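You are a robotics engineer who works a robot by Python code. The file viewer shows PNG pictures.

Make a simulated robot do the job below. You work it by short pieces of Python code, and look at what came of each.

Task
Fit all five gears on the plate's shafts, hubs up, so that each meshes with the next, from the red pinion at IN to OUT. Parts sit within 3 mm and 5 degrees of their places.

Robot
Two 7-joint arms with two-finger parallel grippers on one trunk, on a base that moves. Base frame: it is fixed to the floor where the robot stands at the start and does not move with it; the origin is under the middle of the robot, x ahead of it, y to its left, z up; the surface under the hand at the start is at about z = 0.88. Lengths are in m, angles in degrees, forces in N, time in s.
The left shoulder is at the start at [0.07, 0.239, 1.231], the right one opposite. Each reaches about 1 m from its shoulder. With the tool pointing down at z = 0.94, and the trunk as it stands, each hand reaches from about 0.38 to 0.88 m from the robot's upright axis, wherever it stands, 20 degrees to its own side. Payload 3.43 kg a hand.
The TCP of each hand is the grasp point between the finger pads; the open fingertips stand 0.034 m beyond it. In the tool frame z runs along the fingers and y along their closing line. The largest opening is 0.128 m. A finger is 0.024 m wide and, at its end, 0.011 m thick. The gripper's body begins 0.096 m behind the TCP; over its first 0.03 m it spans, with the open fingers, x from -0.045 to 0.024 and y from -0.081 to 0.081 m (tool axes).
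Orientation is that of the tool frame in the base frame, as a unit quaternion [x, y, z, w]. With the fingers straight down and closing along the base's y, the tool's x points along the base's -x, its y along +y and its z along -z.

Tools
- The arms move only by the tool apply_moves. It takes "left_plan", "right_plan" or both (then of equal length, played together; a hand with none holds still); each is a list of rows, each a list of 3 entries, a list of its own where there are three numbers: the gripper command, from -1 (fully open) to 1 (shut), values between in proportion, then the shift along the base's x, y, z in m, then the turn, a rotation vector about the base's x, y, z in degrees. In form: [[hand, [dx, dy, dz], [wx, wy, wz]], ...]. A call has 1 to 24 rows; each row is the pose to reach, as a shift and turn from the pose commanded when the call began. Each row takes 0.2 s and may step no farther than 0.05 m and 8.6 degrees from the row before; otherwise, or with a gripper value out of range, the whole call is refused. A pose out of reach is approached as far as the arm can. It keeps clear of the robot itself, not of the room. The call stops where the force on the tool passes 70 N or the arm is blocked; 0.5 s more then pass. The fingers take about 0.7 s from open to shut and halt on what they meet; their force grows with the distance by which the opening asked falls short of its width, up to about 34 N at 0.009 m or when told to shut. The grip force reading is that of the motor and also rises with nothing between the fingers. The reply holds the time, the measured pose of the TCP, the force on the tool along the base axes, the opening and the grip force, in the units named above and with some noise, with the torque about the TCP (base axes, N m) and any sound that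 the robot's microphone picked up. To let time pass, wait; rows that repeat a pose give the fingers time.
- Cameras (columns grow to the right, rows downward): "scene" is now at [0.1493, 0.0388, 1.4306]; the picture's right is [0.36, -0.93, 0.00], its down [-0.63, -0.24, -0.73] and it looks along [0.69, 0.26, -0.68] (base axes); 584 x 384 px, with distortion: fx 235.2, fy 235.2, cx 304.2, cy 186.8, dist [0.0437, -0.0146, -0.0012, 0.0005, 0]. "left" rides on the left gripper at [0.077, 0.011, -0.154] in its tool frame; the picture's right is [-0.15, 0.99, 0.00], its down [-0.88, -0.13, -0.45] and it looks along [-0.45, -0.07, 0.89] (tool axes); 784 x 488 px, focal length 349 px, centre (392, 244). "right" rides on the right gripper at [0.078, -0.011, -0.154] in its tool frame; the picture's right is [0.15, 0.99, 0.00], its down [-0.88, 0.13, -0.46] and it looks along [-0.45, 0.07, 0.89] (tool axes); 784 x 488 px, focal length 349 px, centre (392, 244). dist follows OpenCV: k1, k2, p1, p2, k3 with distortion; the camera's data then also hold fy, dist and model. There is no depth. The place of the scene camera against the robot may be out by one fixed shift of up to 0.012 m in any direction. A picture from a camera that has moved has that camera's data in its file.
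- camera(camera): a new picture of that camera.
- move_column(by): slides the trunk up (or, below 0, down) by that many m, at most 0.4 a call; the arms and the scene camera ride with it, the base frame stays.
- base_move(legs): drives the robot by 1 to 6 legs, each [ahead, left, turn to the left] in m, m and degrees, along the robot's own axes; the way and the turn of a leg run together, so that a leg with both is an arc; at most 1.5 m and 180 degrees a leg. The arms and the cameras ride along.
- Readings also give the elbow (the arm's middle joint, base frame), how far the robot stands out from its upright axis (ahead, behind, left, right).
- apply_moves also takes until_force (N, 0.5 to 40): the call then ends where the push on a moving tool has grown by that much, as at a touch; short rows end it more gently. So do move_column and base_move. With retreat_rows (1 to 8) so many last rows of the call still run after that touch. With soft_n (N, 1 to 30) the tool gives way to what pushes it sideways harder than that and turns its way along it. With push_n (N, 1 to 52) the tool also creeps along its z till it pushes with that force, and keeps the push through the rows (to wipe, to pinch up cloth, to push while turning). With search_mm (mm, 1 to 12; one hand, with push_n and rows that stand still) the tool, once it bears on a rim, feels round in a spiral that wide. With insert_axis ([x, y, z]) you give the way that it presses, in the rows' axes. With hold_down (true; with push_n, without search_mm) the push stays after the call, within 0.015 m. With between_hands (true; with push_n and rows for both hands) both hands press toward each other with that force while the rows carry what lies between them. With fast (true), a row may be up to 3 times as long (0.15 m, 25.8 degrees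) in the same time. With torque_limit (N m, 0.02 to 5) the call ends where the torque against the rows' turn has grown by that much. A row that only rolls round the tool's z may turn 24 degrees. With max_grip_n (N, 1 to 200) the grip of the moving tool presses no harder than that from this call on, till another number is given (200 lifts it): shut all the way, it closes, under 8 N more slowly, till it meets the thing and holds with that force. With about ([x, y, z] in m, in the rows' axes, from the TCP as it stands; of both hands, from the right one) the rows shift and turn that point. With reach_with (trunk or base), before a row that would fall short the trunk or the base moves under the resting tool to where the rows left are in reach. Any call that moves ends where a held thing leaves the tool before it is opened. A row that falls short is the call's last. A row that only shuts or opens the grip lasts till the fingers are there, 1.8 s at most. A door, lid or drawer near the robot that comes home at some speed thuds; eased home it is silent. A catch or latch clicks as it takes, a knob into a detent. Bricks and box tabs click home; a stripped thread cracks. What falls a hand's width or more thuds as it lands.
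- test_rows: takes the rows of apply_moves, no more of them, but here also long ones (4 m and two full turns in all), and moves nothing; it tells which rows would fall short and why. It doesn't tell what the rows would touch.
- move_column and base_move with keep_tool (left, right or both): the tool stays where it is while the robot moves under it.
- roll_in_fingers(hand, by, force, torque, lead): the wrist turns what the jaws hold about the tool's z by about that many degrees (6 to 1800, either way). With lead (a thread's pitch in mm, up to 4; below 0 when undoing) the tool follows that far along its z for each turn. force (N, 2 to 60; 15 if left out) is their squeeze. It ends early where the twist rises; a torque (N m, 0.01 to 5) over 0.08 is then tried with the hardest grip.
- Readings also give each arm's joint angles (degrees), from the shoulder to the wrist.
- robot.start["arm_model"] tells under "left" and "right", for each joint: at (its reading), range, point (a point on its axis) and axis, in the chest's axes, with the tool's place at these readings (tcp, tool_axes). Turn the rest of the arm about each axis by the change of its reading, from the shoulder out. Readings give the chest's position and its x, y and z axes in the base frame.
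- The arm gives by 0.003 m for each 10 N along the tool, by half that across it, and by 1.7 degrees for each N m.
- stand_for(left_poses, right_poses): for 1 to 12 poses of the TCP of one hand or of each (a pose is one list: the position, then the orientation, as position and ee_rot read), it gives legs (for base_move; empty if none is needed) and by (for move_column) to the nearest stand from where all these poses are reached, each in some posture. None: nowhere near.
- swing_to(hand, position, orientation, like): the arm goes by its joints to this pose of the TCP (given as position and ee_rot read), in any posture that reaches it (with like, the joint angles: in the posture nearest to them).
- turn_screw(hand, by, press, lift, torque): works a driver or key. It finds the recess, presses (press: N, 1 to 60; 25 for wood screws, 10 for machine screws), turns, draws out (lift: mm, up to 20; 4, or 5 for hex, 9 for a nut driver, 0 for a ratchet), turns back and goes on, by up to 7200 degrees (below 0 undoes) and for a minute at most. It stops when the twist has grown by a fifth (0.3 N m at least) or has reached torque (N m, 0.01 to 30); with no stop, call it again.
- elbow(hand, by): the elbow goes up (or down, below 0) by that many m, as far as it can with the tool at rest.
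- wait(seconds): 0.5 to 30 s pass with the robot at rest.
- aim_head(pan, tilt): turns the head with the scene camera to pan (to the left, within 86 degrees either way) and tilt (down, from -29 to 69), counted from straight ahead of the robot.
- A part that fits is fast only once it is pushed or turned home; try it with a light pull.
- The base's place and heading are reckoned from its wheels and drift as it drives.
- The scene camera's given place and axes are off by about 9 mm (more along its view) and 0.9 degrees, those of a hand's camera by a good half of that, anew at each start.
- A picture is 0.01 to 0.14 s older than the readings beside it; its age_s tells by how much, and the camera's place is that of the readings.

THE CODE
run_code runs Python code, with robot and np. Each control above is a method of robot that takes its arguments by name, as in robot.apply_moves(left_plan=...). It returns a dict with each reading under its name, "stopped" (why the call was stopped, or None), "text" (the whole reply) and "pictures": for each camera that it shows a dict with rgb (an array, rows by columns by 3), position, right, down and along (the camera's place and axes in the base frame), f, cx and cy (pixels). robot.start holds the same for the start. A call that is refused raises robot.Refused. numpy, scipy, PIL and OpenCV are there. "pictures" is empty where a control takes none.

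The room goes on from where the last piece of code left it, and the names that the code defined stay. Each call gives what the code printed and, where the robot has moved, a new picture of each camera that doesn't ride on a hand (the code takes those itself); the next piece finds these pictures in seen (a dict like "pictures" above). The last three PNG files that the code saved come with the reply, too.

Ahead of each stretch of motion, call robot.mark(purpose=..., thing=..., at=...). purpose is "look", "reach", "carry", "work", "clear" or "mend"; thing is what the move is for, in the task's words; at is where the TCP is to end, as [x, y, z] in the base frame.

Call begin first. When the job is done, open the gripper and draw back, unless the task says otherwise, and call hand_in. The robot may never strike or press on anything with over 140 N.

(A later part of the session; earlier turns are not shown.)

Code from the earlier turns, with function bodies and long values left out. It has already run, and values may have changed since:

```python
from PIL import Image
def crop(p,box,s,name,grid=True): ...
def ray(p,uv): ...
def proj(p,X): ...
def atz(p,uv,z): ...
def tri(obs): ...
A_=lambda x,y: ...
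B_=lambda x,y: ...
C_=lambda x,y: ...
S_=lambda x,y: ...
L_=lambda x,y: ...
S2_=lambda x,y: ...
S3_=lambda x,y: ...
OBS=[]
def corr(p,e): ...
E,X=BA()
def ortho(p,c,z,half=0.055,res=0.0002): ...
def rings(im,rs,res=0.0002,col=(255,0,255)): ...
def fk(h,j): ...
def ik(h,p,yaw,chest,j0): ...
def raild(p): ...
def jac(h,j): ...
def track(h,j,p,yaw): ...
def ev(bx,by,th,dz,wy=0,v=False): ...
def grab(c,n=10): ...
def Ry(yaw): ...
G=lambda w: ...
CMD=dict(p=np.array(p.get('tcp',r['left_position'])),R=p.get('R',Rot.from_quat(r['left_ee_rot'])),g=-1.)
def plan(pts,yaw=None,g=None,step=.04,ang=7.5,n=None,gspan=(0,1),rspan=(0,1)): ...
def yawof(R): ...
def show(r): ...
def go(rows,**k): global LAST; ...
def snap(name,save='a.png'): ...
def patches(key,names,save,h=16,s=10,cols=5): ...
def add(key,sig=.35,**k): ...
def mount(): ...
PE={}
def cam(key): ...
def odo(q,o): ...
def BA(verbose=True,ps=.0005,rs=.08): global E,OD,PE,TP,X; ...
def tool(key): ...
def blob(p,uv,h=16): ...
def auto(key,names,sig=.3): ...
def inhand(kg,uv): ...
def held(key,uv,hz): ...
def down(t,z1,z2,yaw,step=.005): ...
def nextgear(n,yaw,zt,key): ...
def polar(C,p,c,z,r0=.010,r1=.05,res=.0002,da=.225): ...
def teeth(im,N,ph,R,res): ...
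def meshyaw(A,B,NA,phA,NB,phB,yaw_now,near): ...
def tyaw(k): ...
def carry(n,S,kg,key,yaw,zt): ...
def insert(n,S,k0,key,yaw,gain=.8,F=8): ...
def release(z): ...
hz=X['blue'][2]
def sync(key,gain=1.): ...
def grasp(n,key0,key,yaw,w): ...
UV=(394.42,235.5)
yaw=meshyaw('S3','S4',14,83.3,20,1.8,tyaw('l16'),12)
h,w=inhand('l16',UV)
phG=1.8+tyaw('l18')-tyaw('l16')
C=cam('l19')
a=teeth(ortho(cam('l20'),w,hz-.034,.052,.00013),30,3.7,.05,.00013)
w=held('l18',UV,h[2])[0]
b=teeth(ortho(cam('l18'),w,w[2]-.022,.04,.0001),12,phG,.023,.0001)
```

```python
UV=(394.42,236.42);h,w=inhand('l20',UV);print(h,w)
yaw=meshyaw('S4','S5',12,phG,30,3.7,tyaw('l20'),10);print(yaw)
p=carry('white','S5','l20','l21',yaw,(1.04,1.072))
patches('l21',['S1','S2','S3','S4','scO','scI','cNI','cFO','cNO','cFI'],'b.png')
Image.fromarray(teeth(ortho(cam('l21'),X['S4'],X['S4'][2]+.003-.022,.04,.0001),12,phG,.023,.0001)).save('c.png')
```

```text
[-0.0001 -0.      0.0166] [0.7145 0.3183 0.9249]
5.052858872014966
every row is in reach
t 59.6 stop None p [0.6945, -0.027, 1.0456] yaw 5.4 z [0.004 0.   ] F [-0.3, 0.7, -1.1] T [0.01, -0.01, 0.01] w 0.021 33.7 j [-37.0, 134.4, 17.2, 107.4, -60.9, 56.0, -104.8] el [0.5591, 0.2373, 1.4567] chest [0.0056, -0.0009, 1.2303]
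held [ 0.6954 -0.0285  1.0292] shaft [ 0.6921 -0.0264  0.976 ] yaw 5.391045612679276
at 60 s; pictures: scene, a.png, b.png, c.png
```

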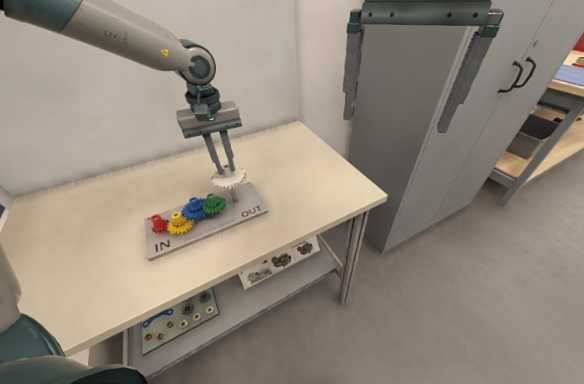

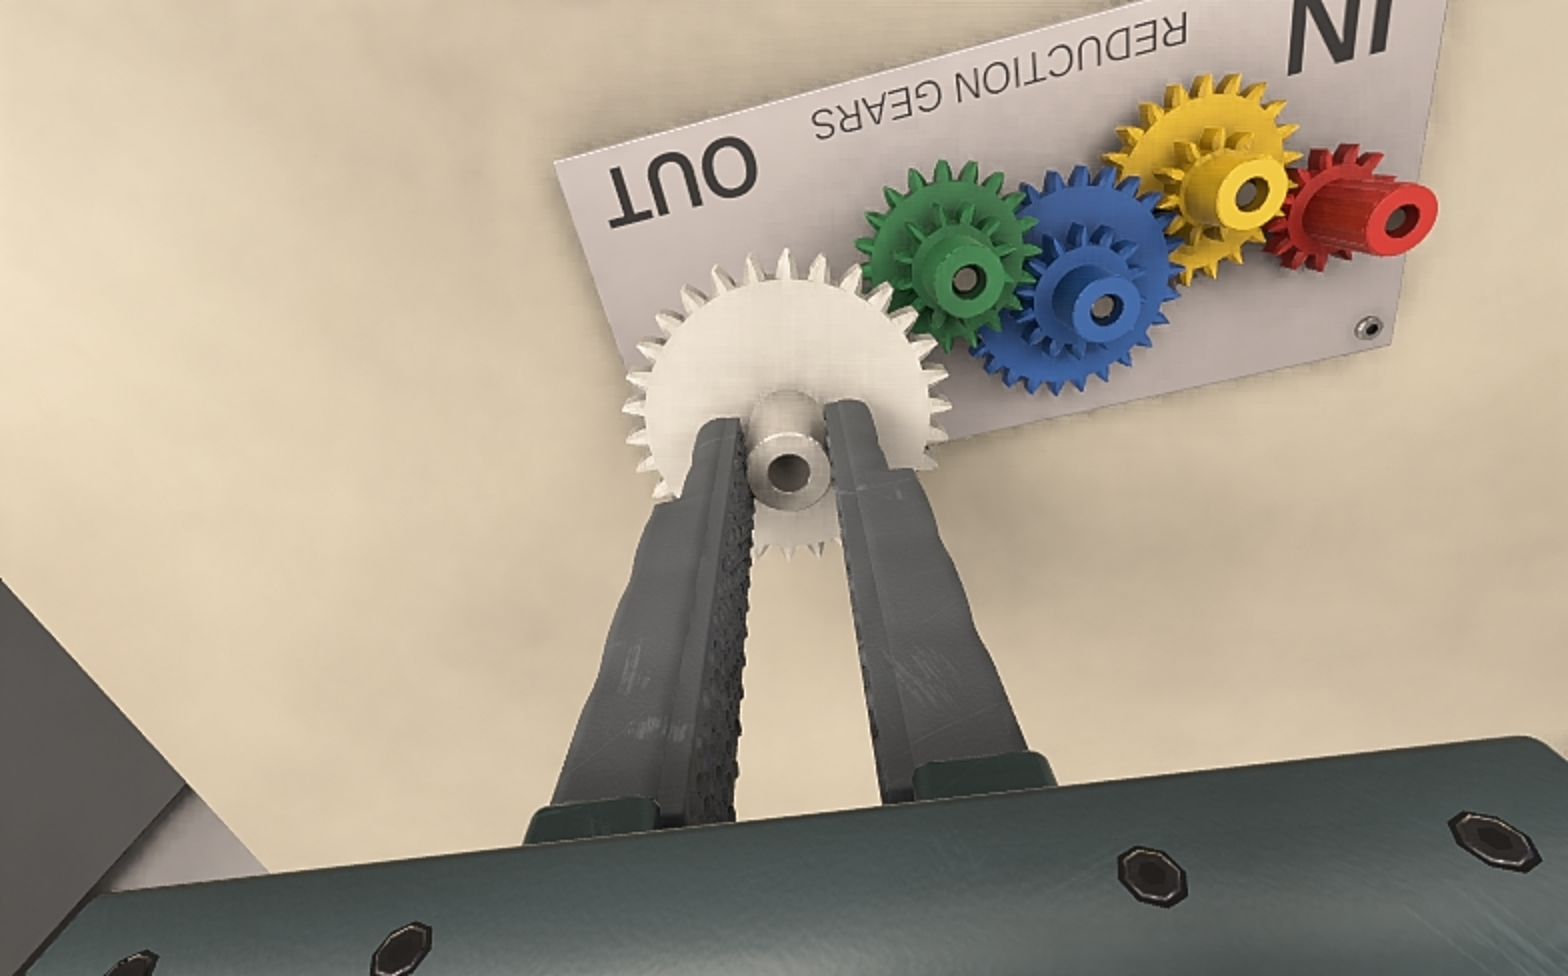

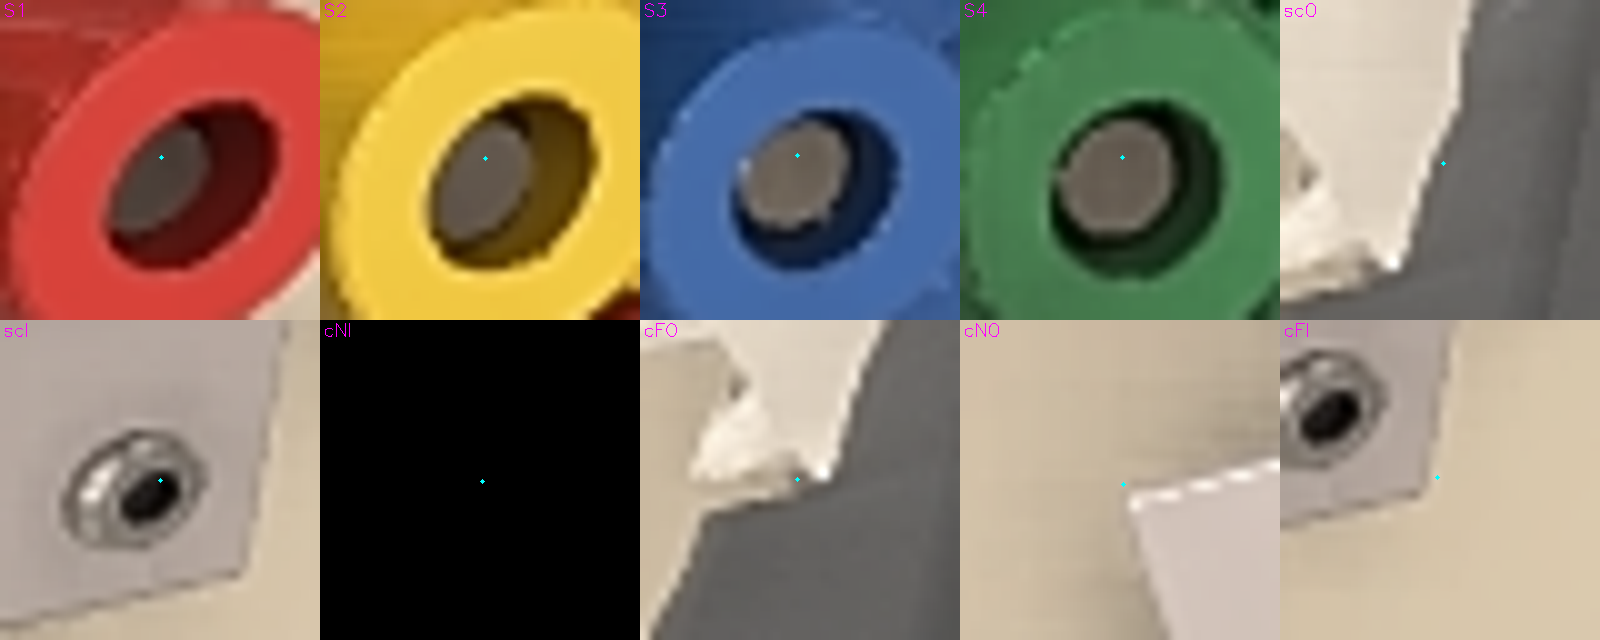

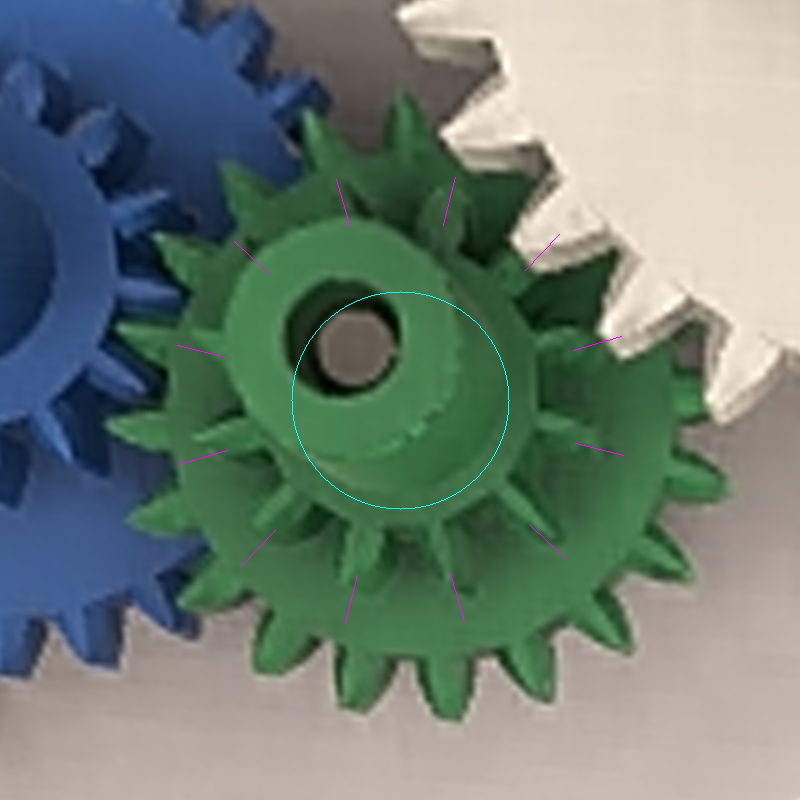

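```python
add('l21',S2=(478,177),S3=(792,173),S4=(1116,177),scI=(149,496));add('l21',sig=.6,S1=(154,175),cNO=(1127,498),cFI=(1423,493))
BA(False,ps=.001,rs=.1);h,w=inhand('l20',UV);w=held('l21',UV,h[2])[0];print(h,w,X['S5'],PE['l21'])
assert np.linalg.norm((w-X['S5'])[:2])<.004
p=insert('white','S5','l21','l22',yaw,gain=.9)
```

```text
[-0.0001 -0.0001  0.0166] [ 0.6945 -0.0283  1.0292] [ 0.6922 -0.0264  0.976 ] [ 0.     -0.0007 -0.0004  0.0005  0.0005 -0.0005]
corr [-0.002   0.0017]
seat z 0.9958423571919792
t 62.3 stop None p [0.6921, -0.0263, 0.9944] yaw 4.7 z [-0.     0.004] F [2.0, 1.5, 4.9] T [0.05, -0.07, 0.0] w 0.021 33.8 j [-42.5, 134.5, 16.5, 108.0, -64.5, 50.6, -103.1] el [0.5787, 0.2213, 1.436] chest [0.0051, -0.0008, 1.2304]
[ 0.6926 -0.0257  0.9956] hub over shaft 0.003091246974718298 4.8748236152020725
at 62 s; pictures: scene, a.png
```

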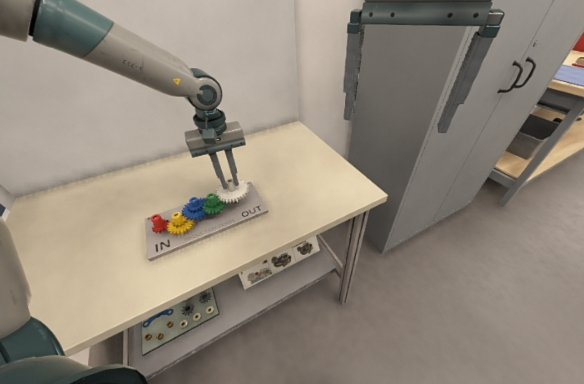

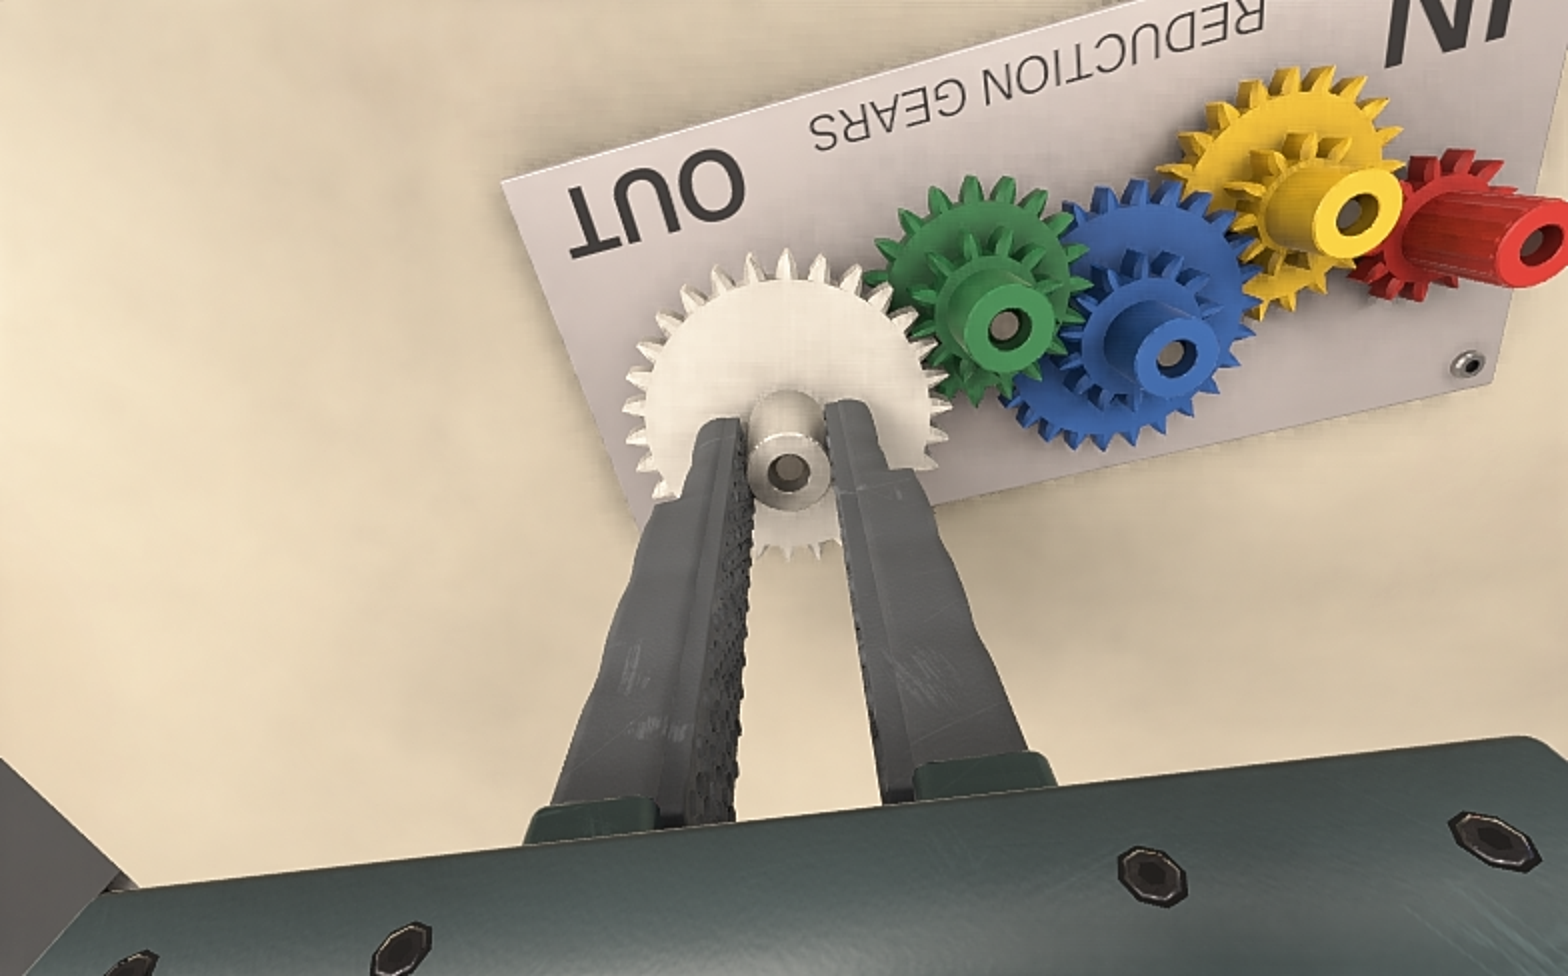

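```python
robot.mark(purpose='clear',thing='white gear',at=[.70,.02,1.13])
pre=release(0);c=CMD['p']
go(pre+plan([[*c[:2],1.06],[.70,.02,1.13]],yaw,-1.,gspan=(.3,1)));p=snap('l23')
crop(p,(280,90,640,250),5,'b.png')
patches('l23',['S1','S2','S3','S4','S5','scO','scI','cNI','cNO','cFI'],'c.png')
```

```text
t 65.0 stop None p [0.699, 0.021, 1.1306] yaw 4.7 z [-0.002 -0.002] F [-1.5, 0.3, 0.2] T [-0.02, 0.02, 0.0] w 0.128 0.1 j [-24.3, 129.5, 15.6, 105.6, -57.4, 69.1, -111.9] el [0.5265, 0.2966, 1.4722] chest [0.0055, -0.0011, 1.2303]
at 65 s; pictures: scene, a.png, b.png, c.png
```

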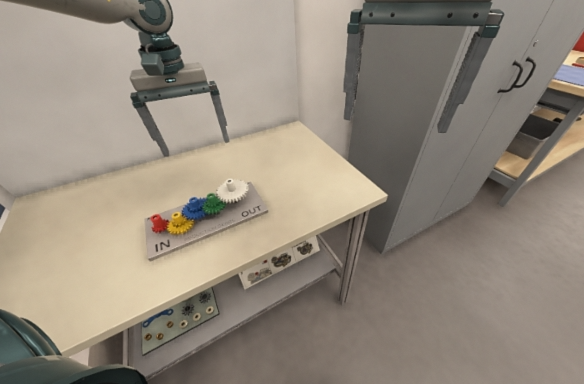

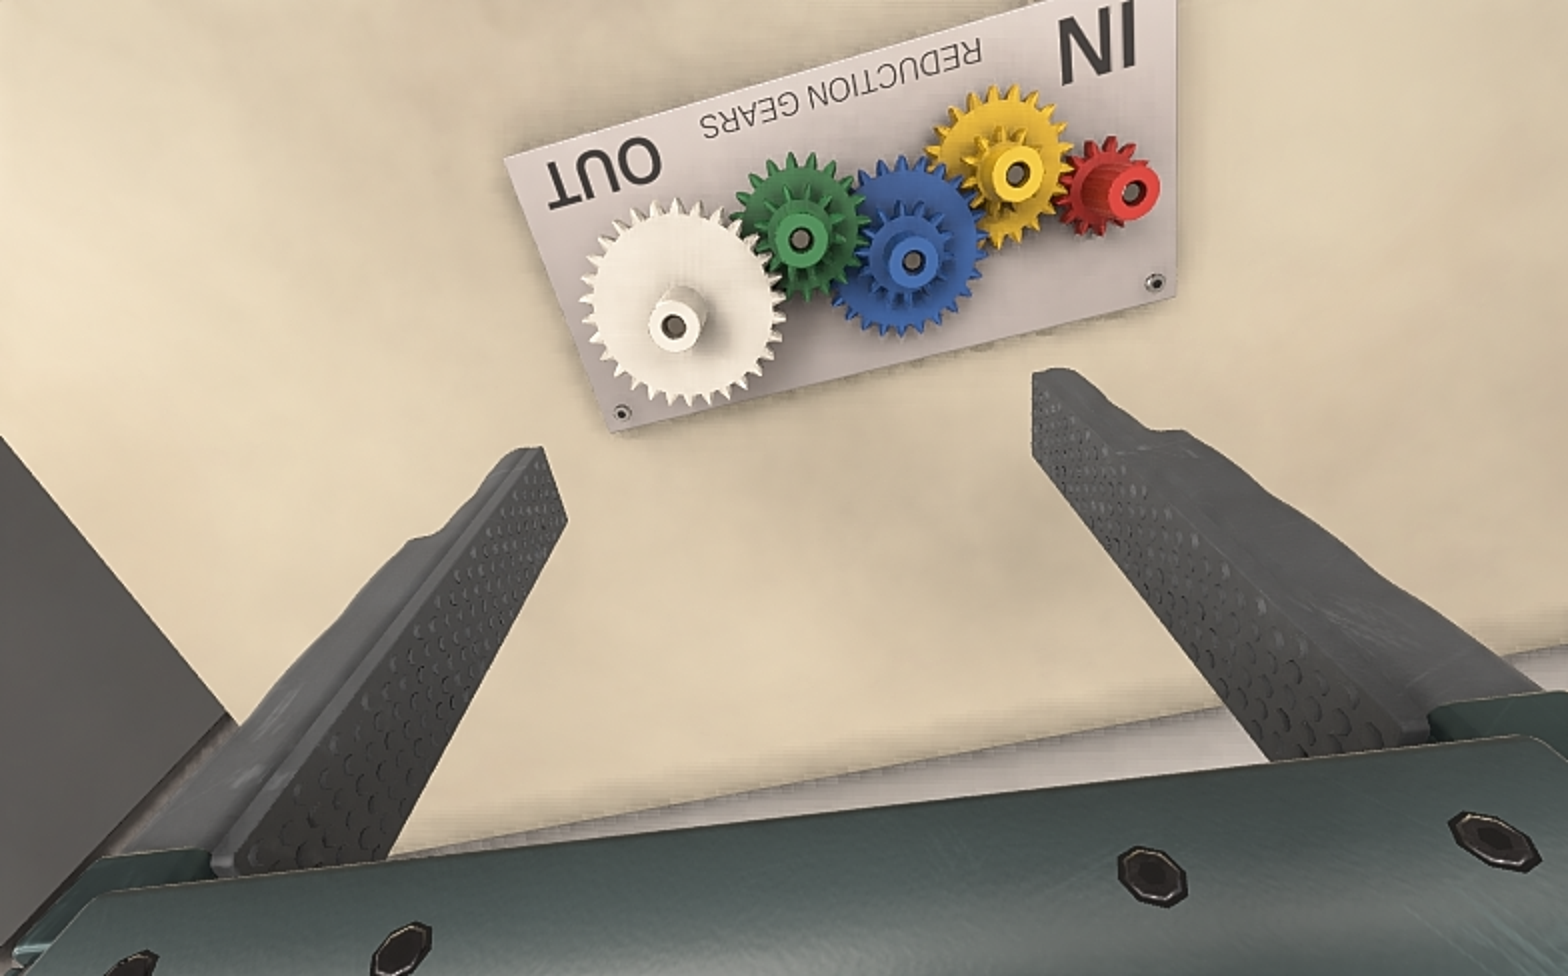

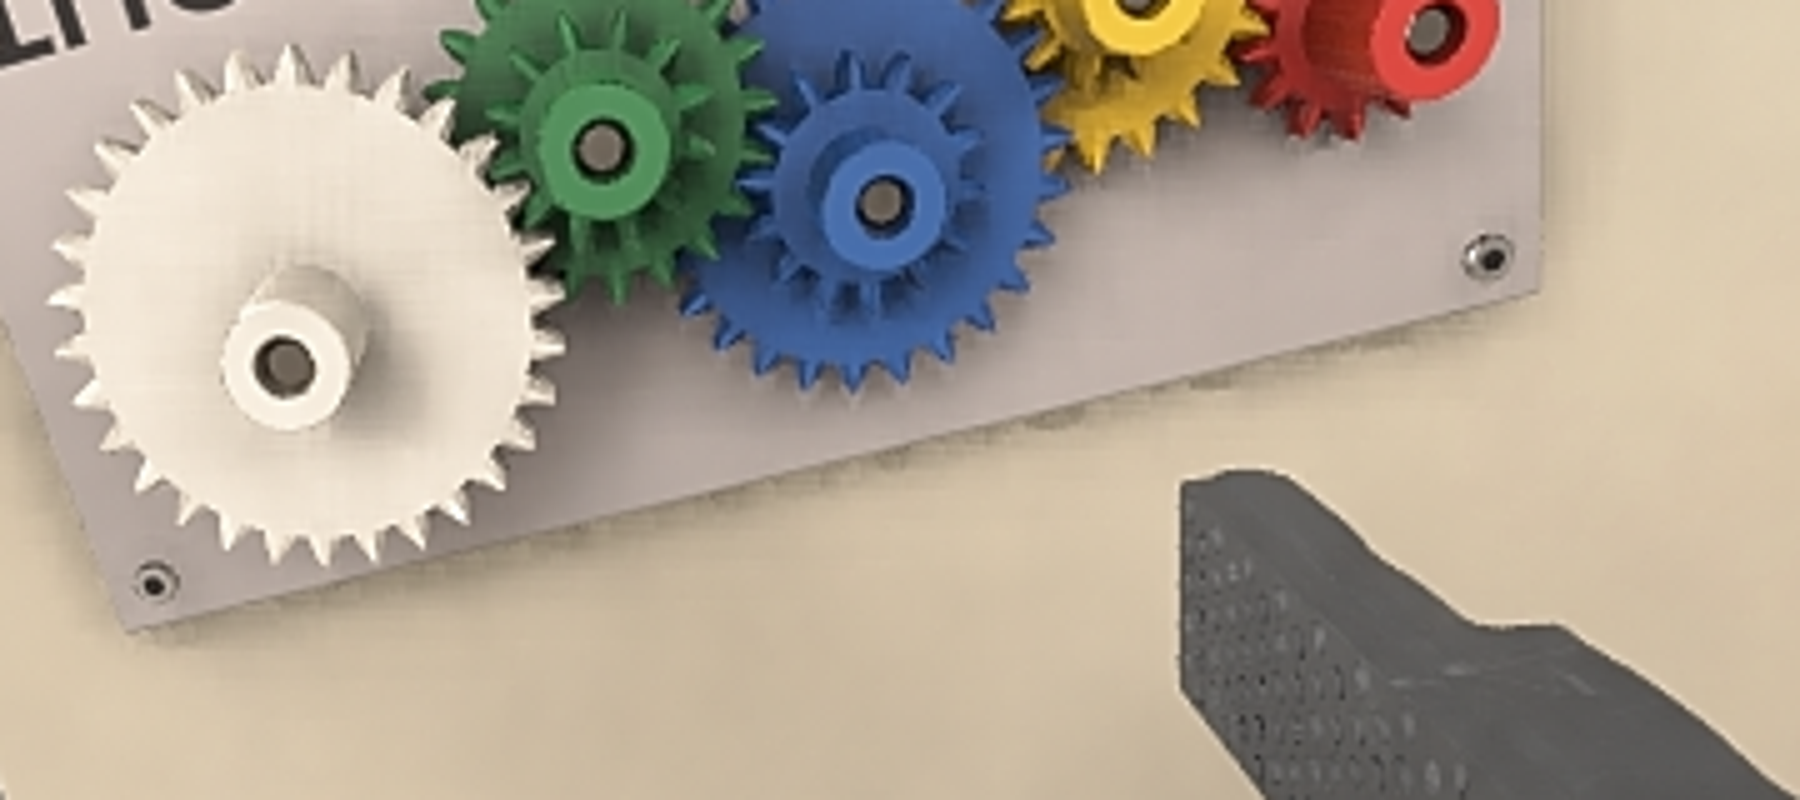

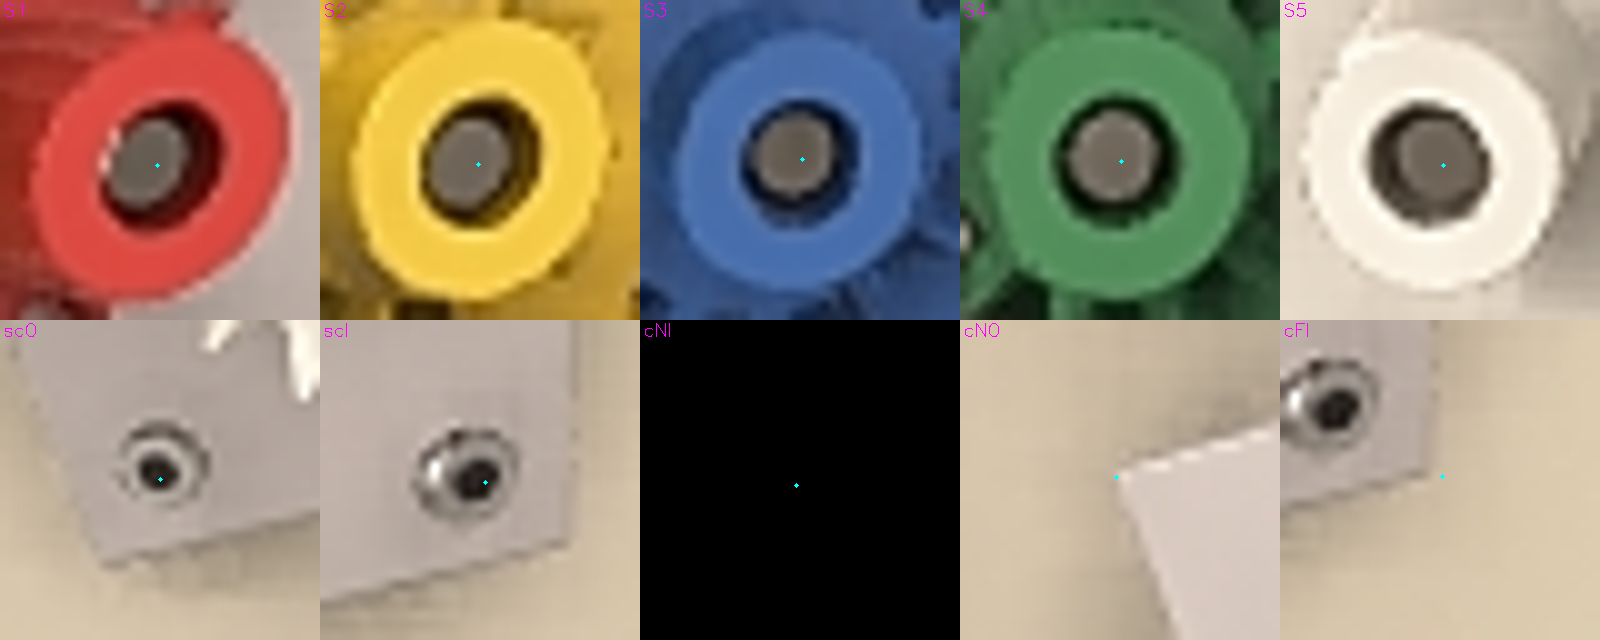

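```python
q=grab('right');crop(q,(580,50,784,250),7,'a.png');crop(p,(280,30,600,215),5,'b.png')
```

```text
at 65 s; pictures: a.png, b.png
```

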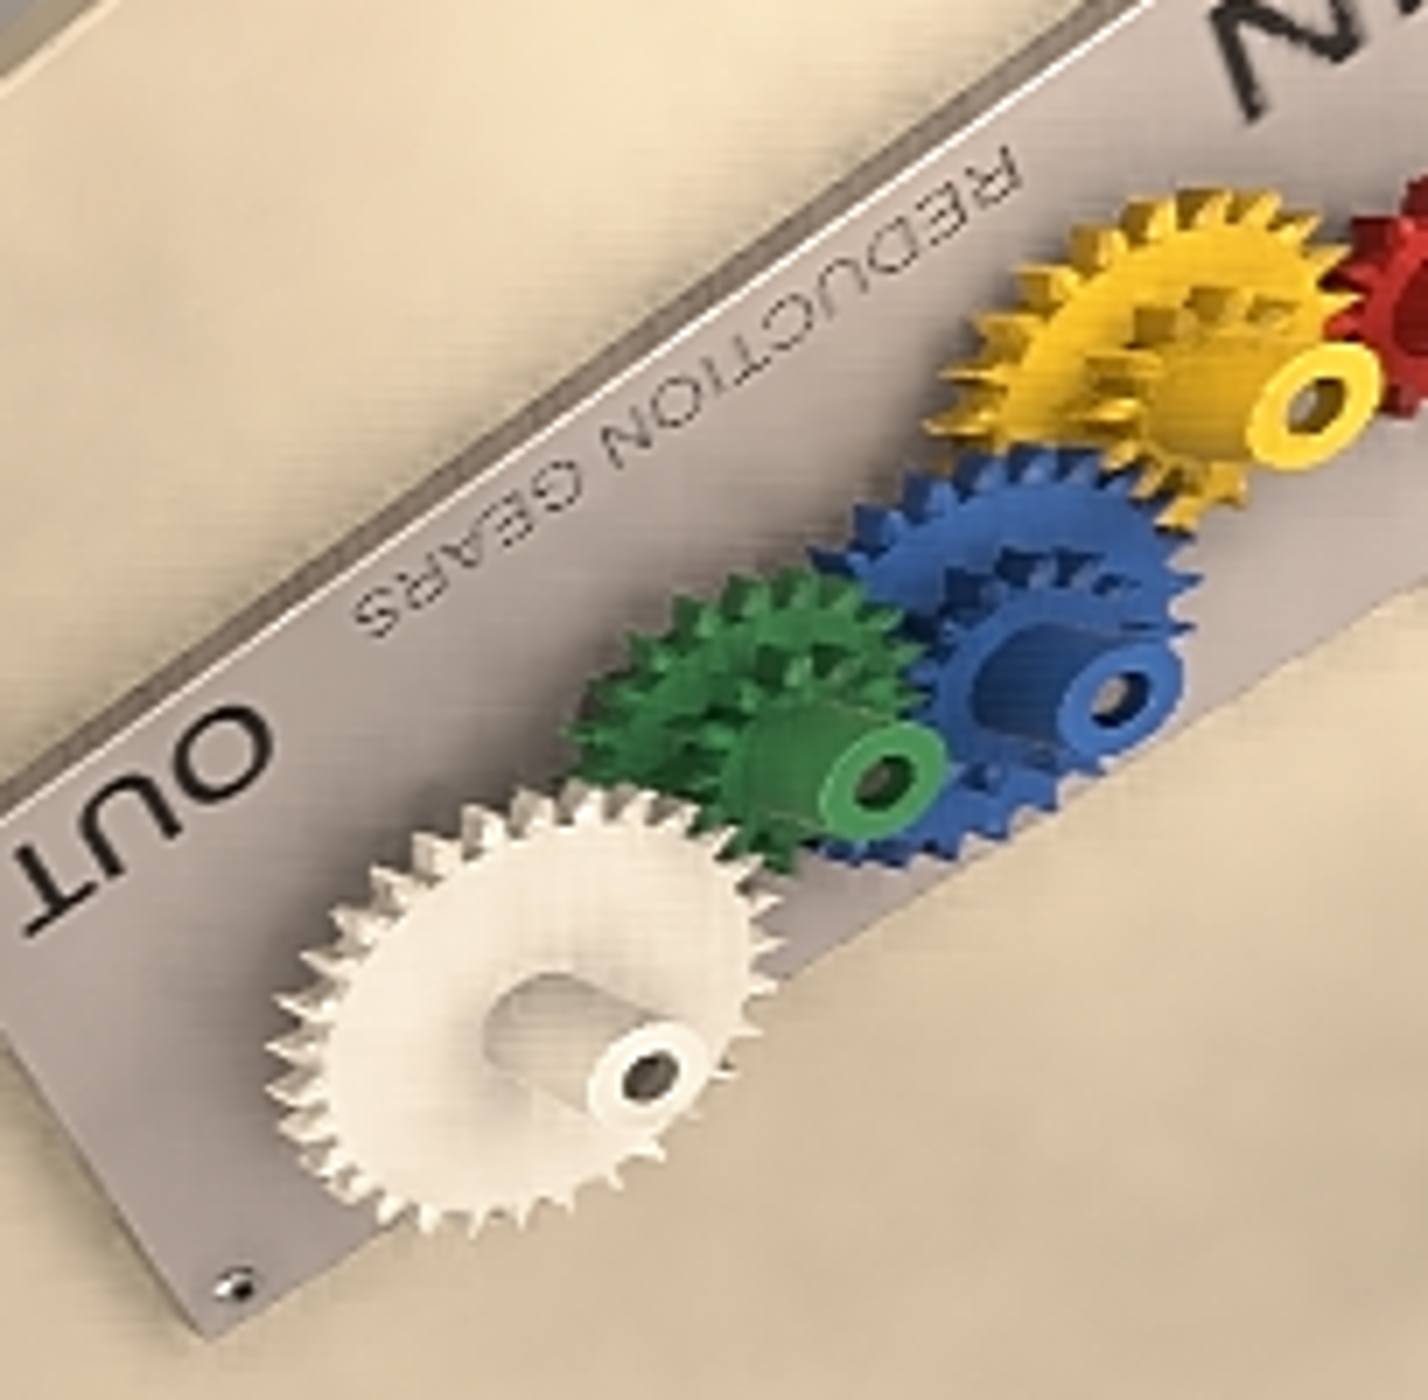

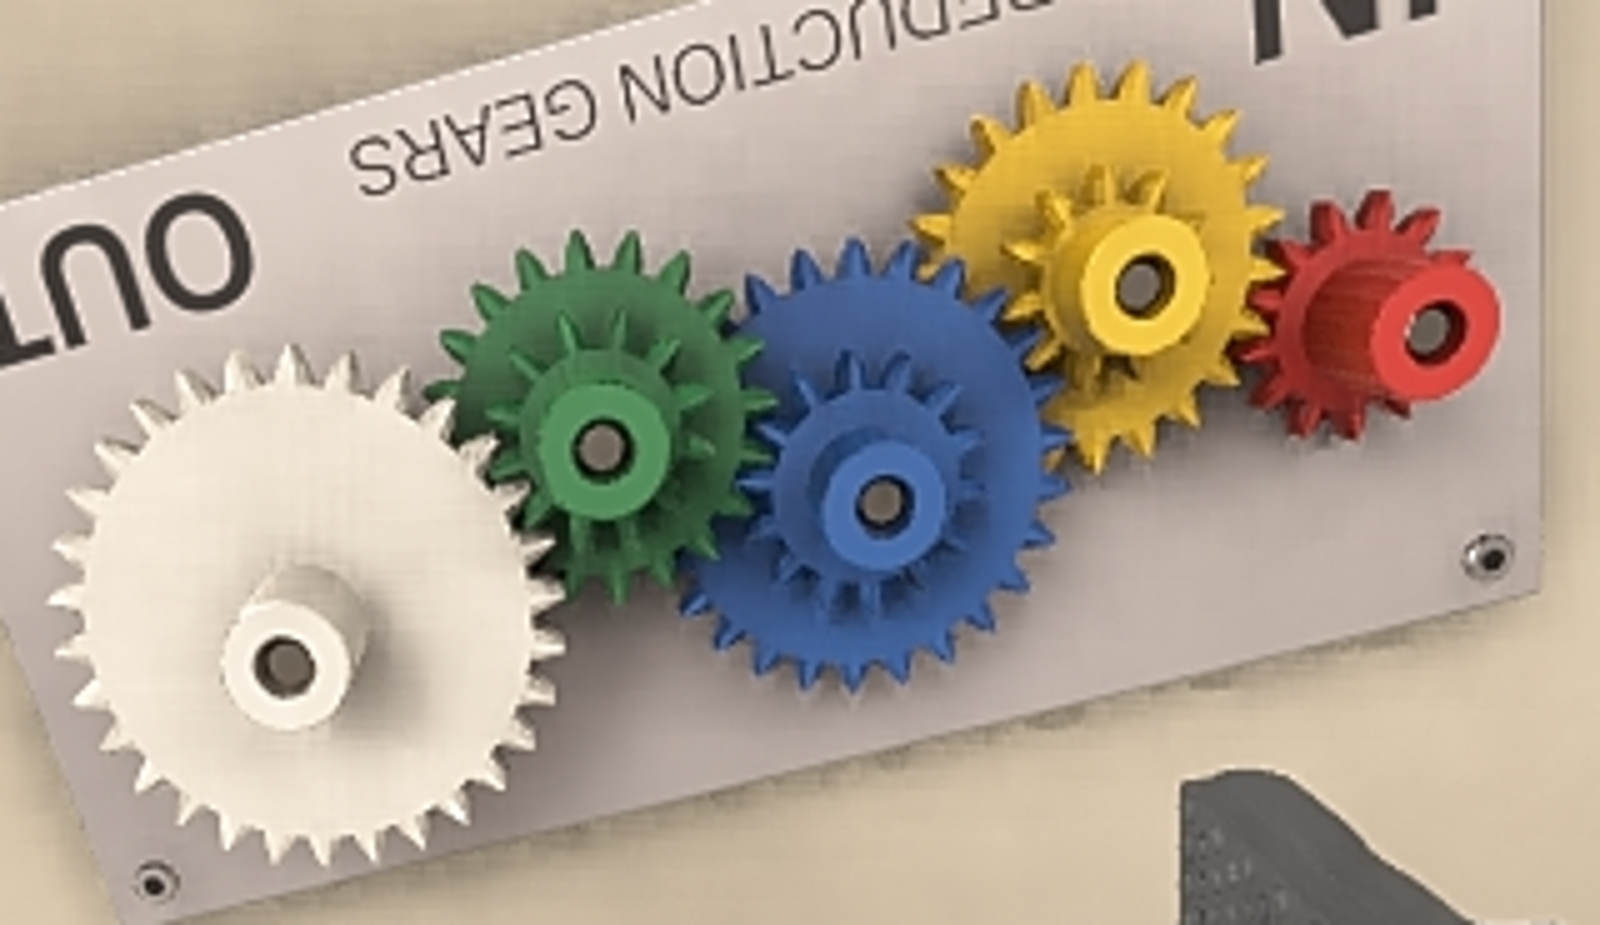

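Request:
hand_in()

```text
Handed in.
```

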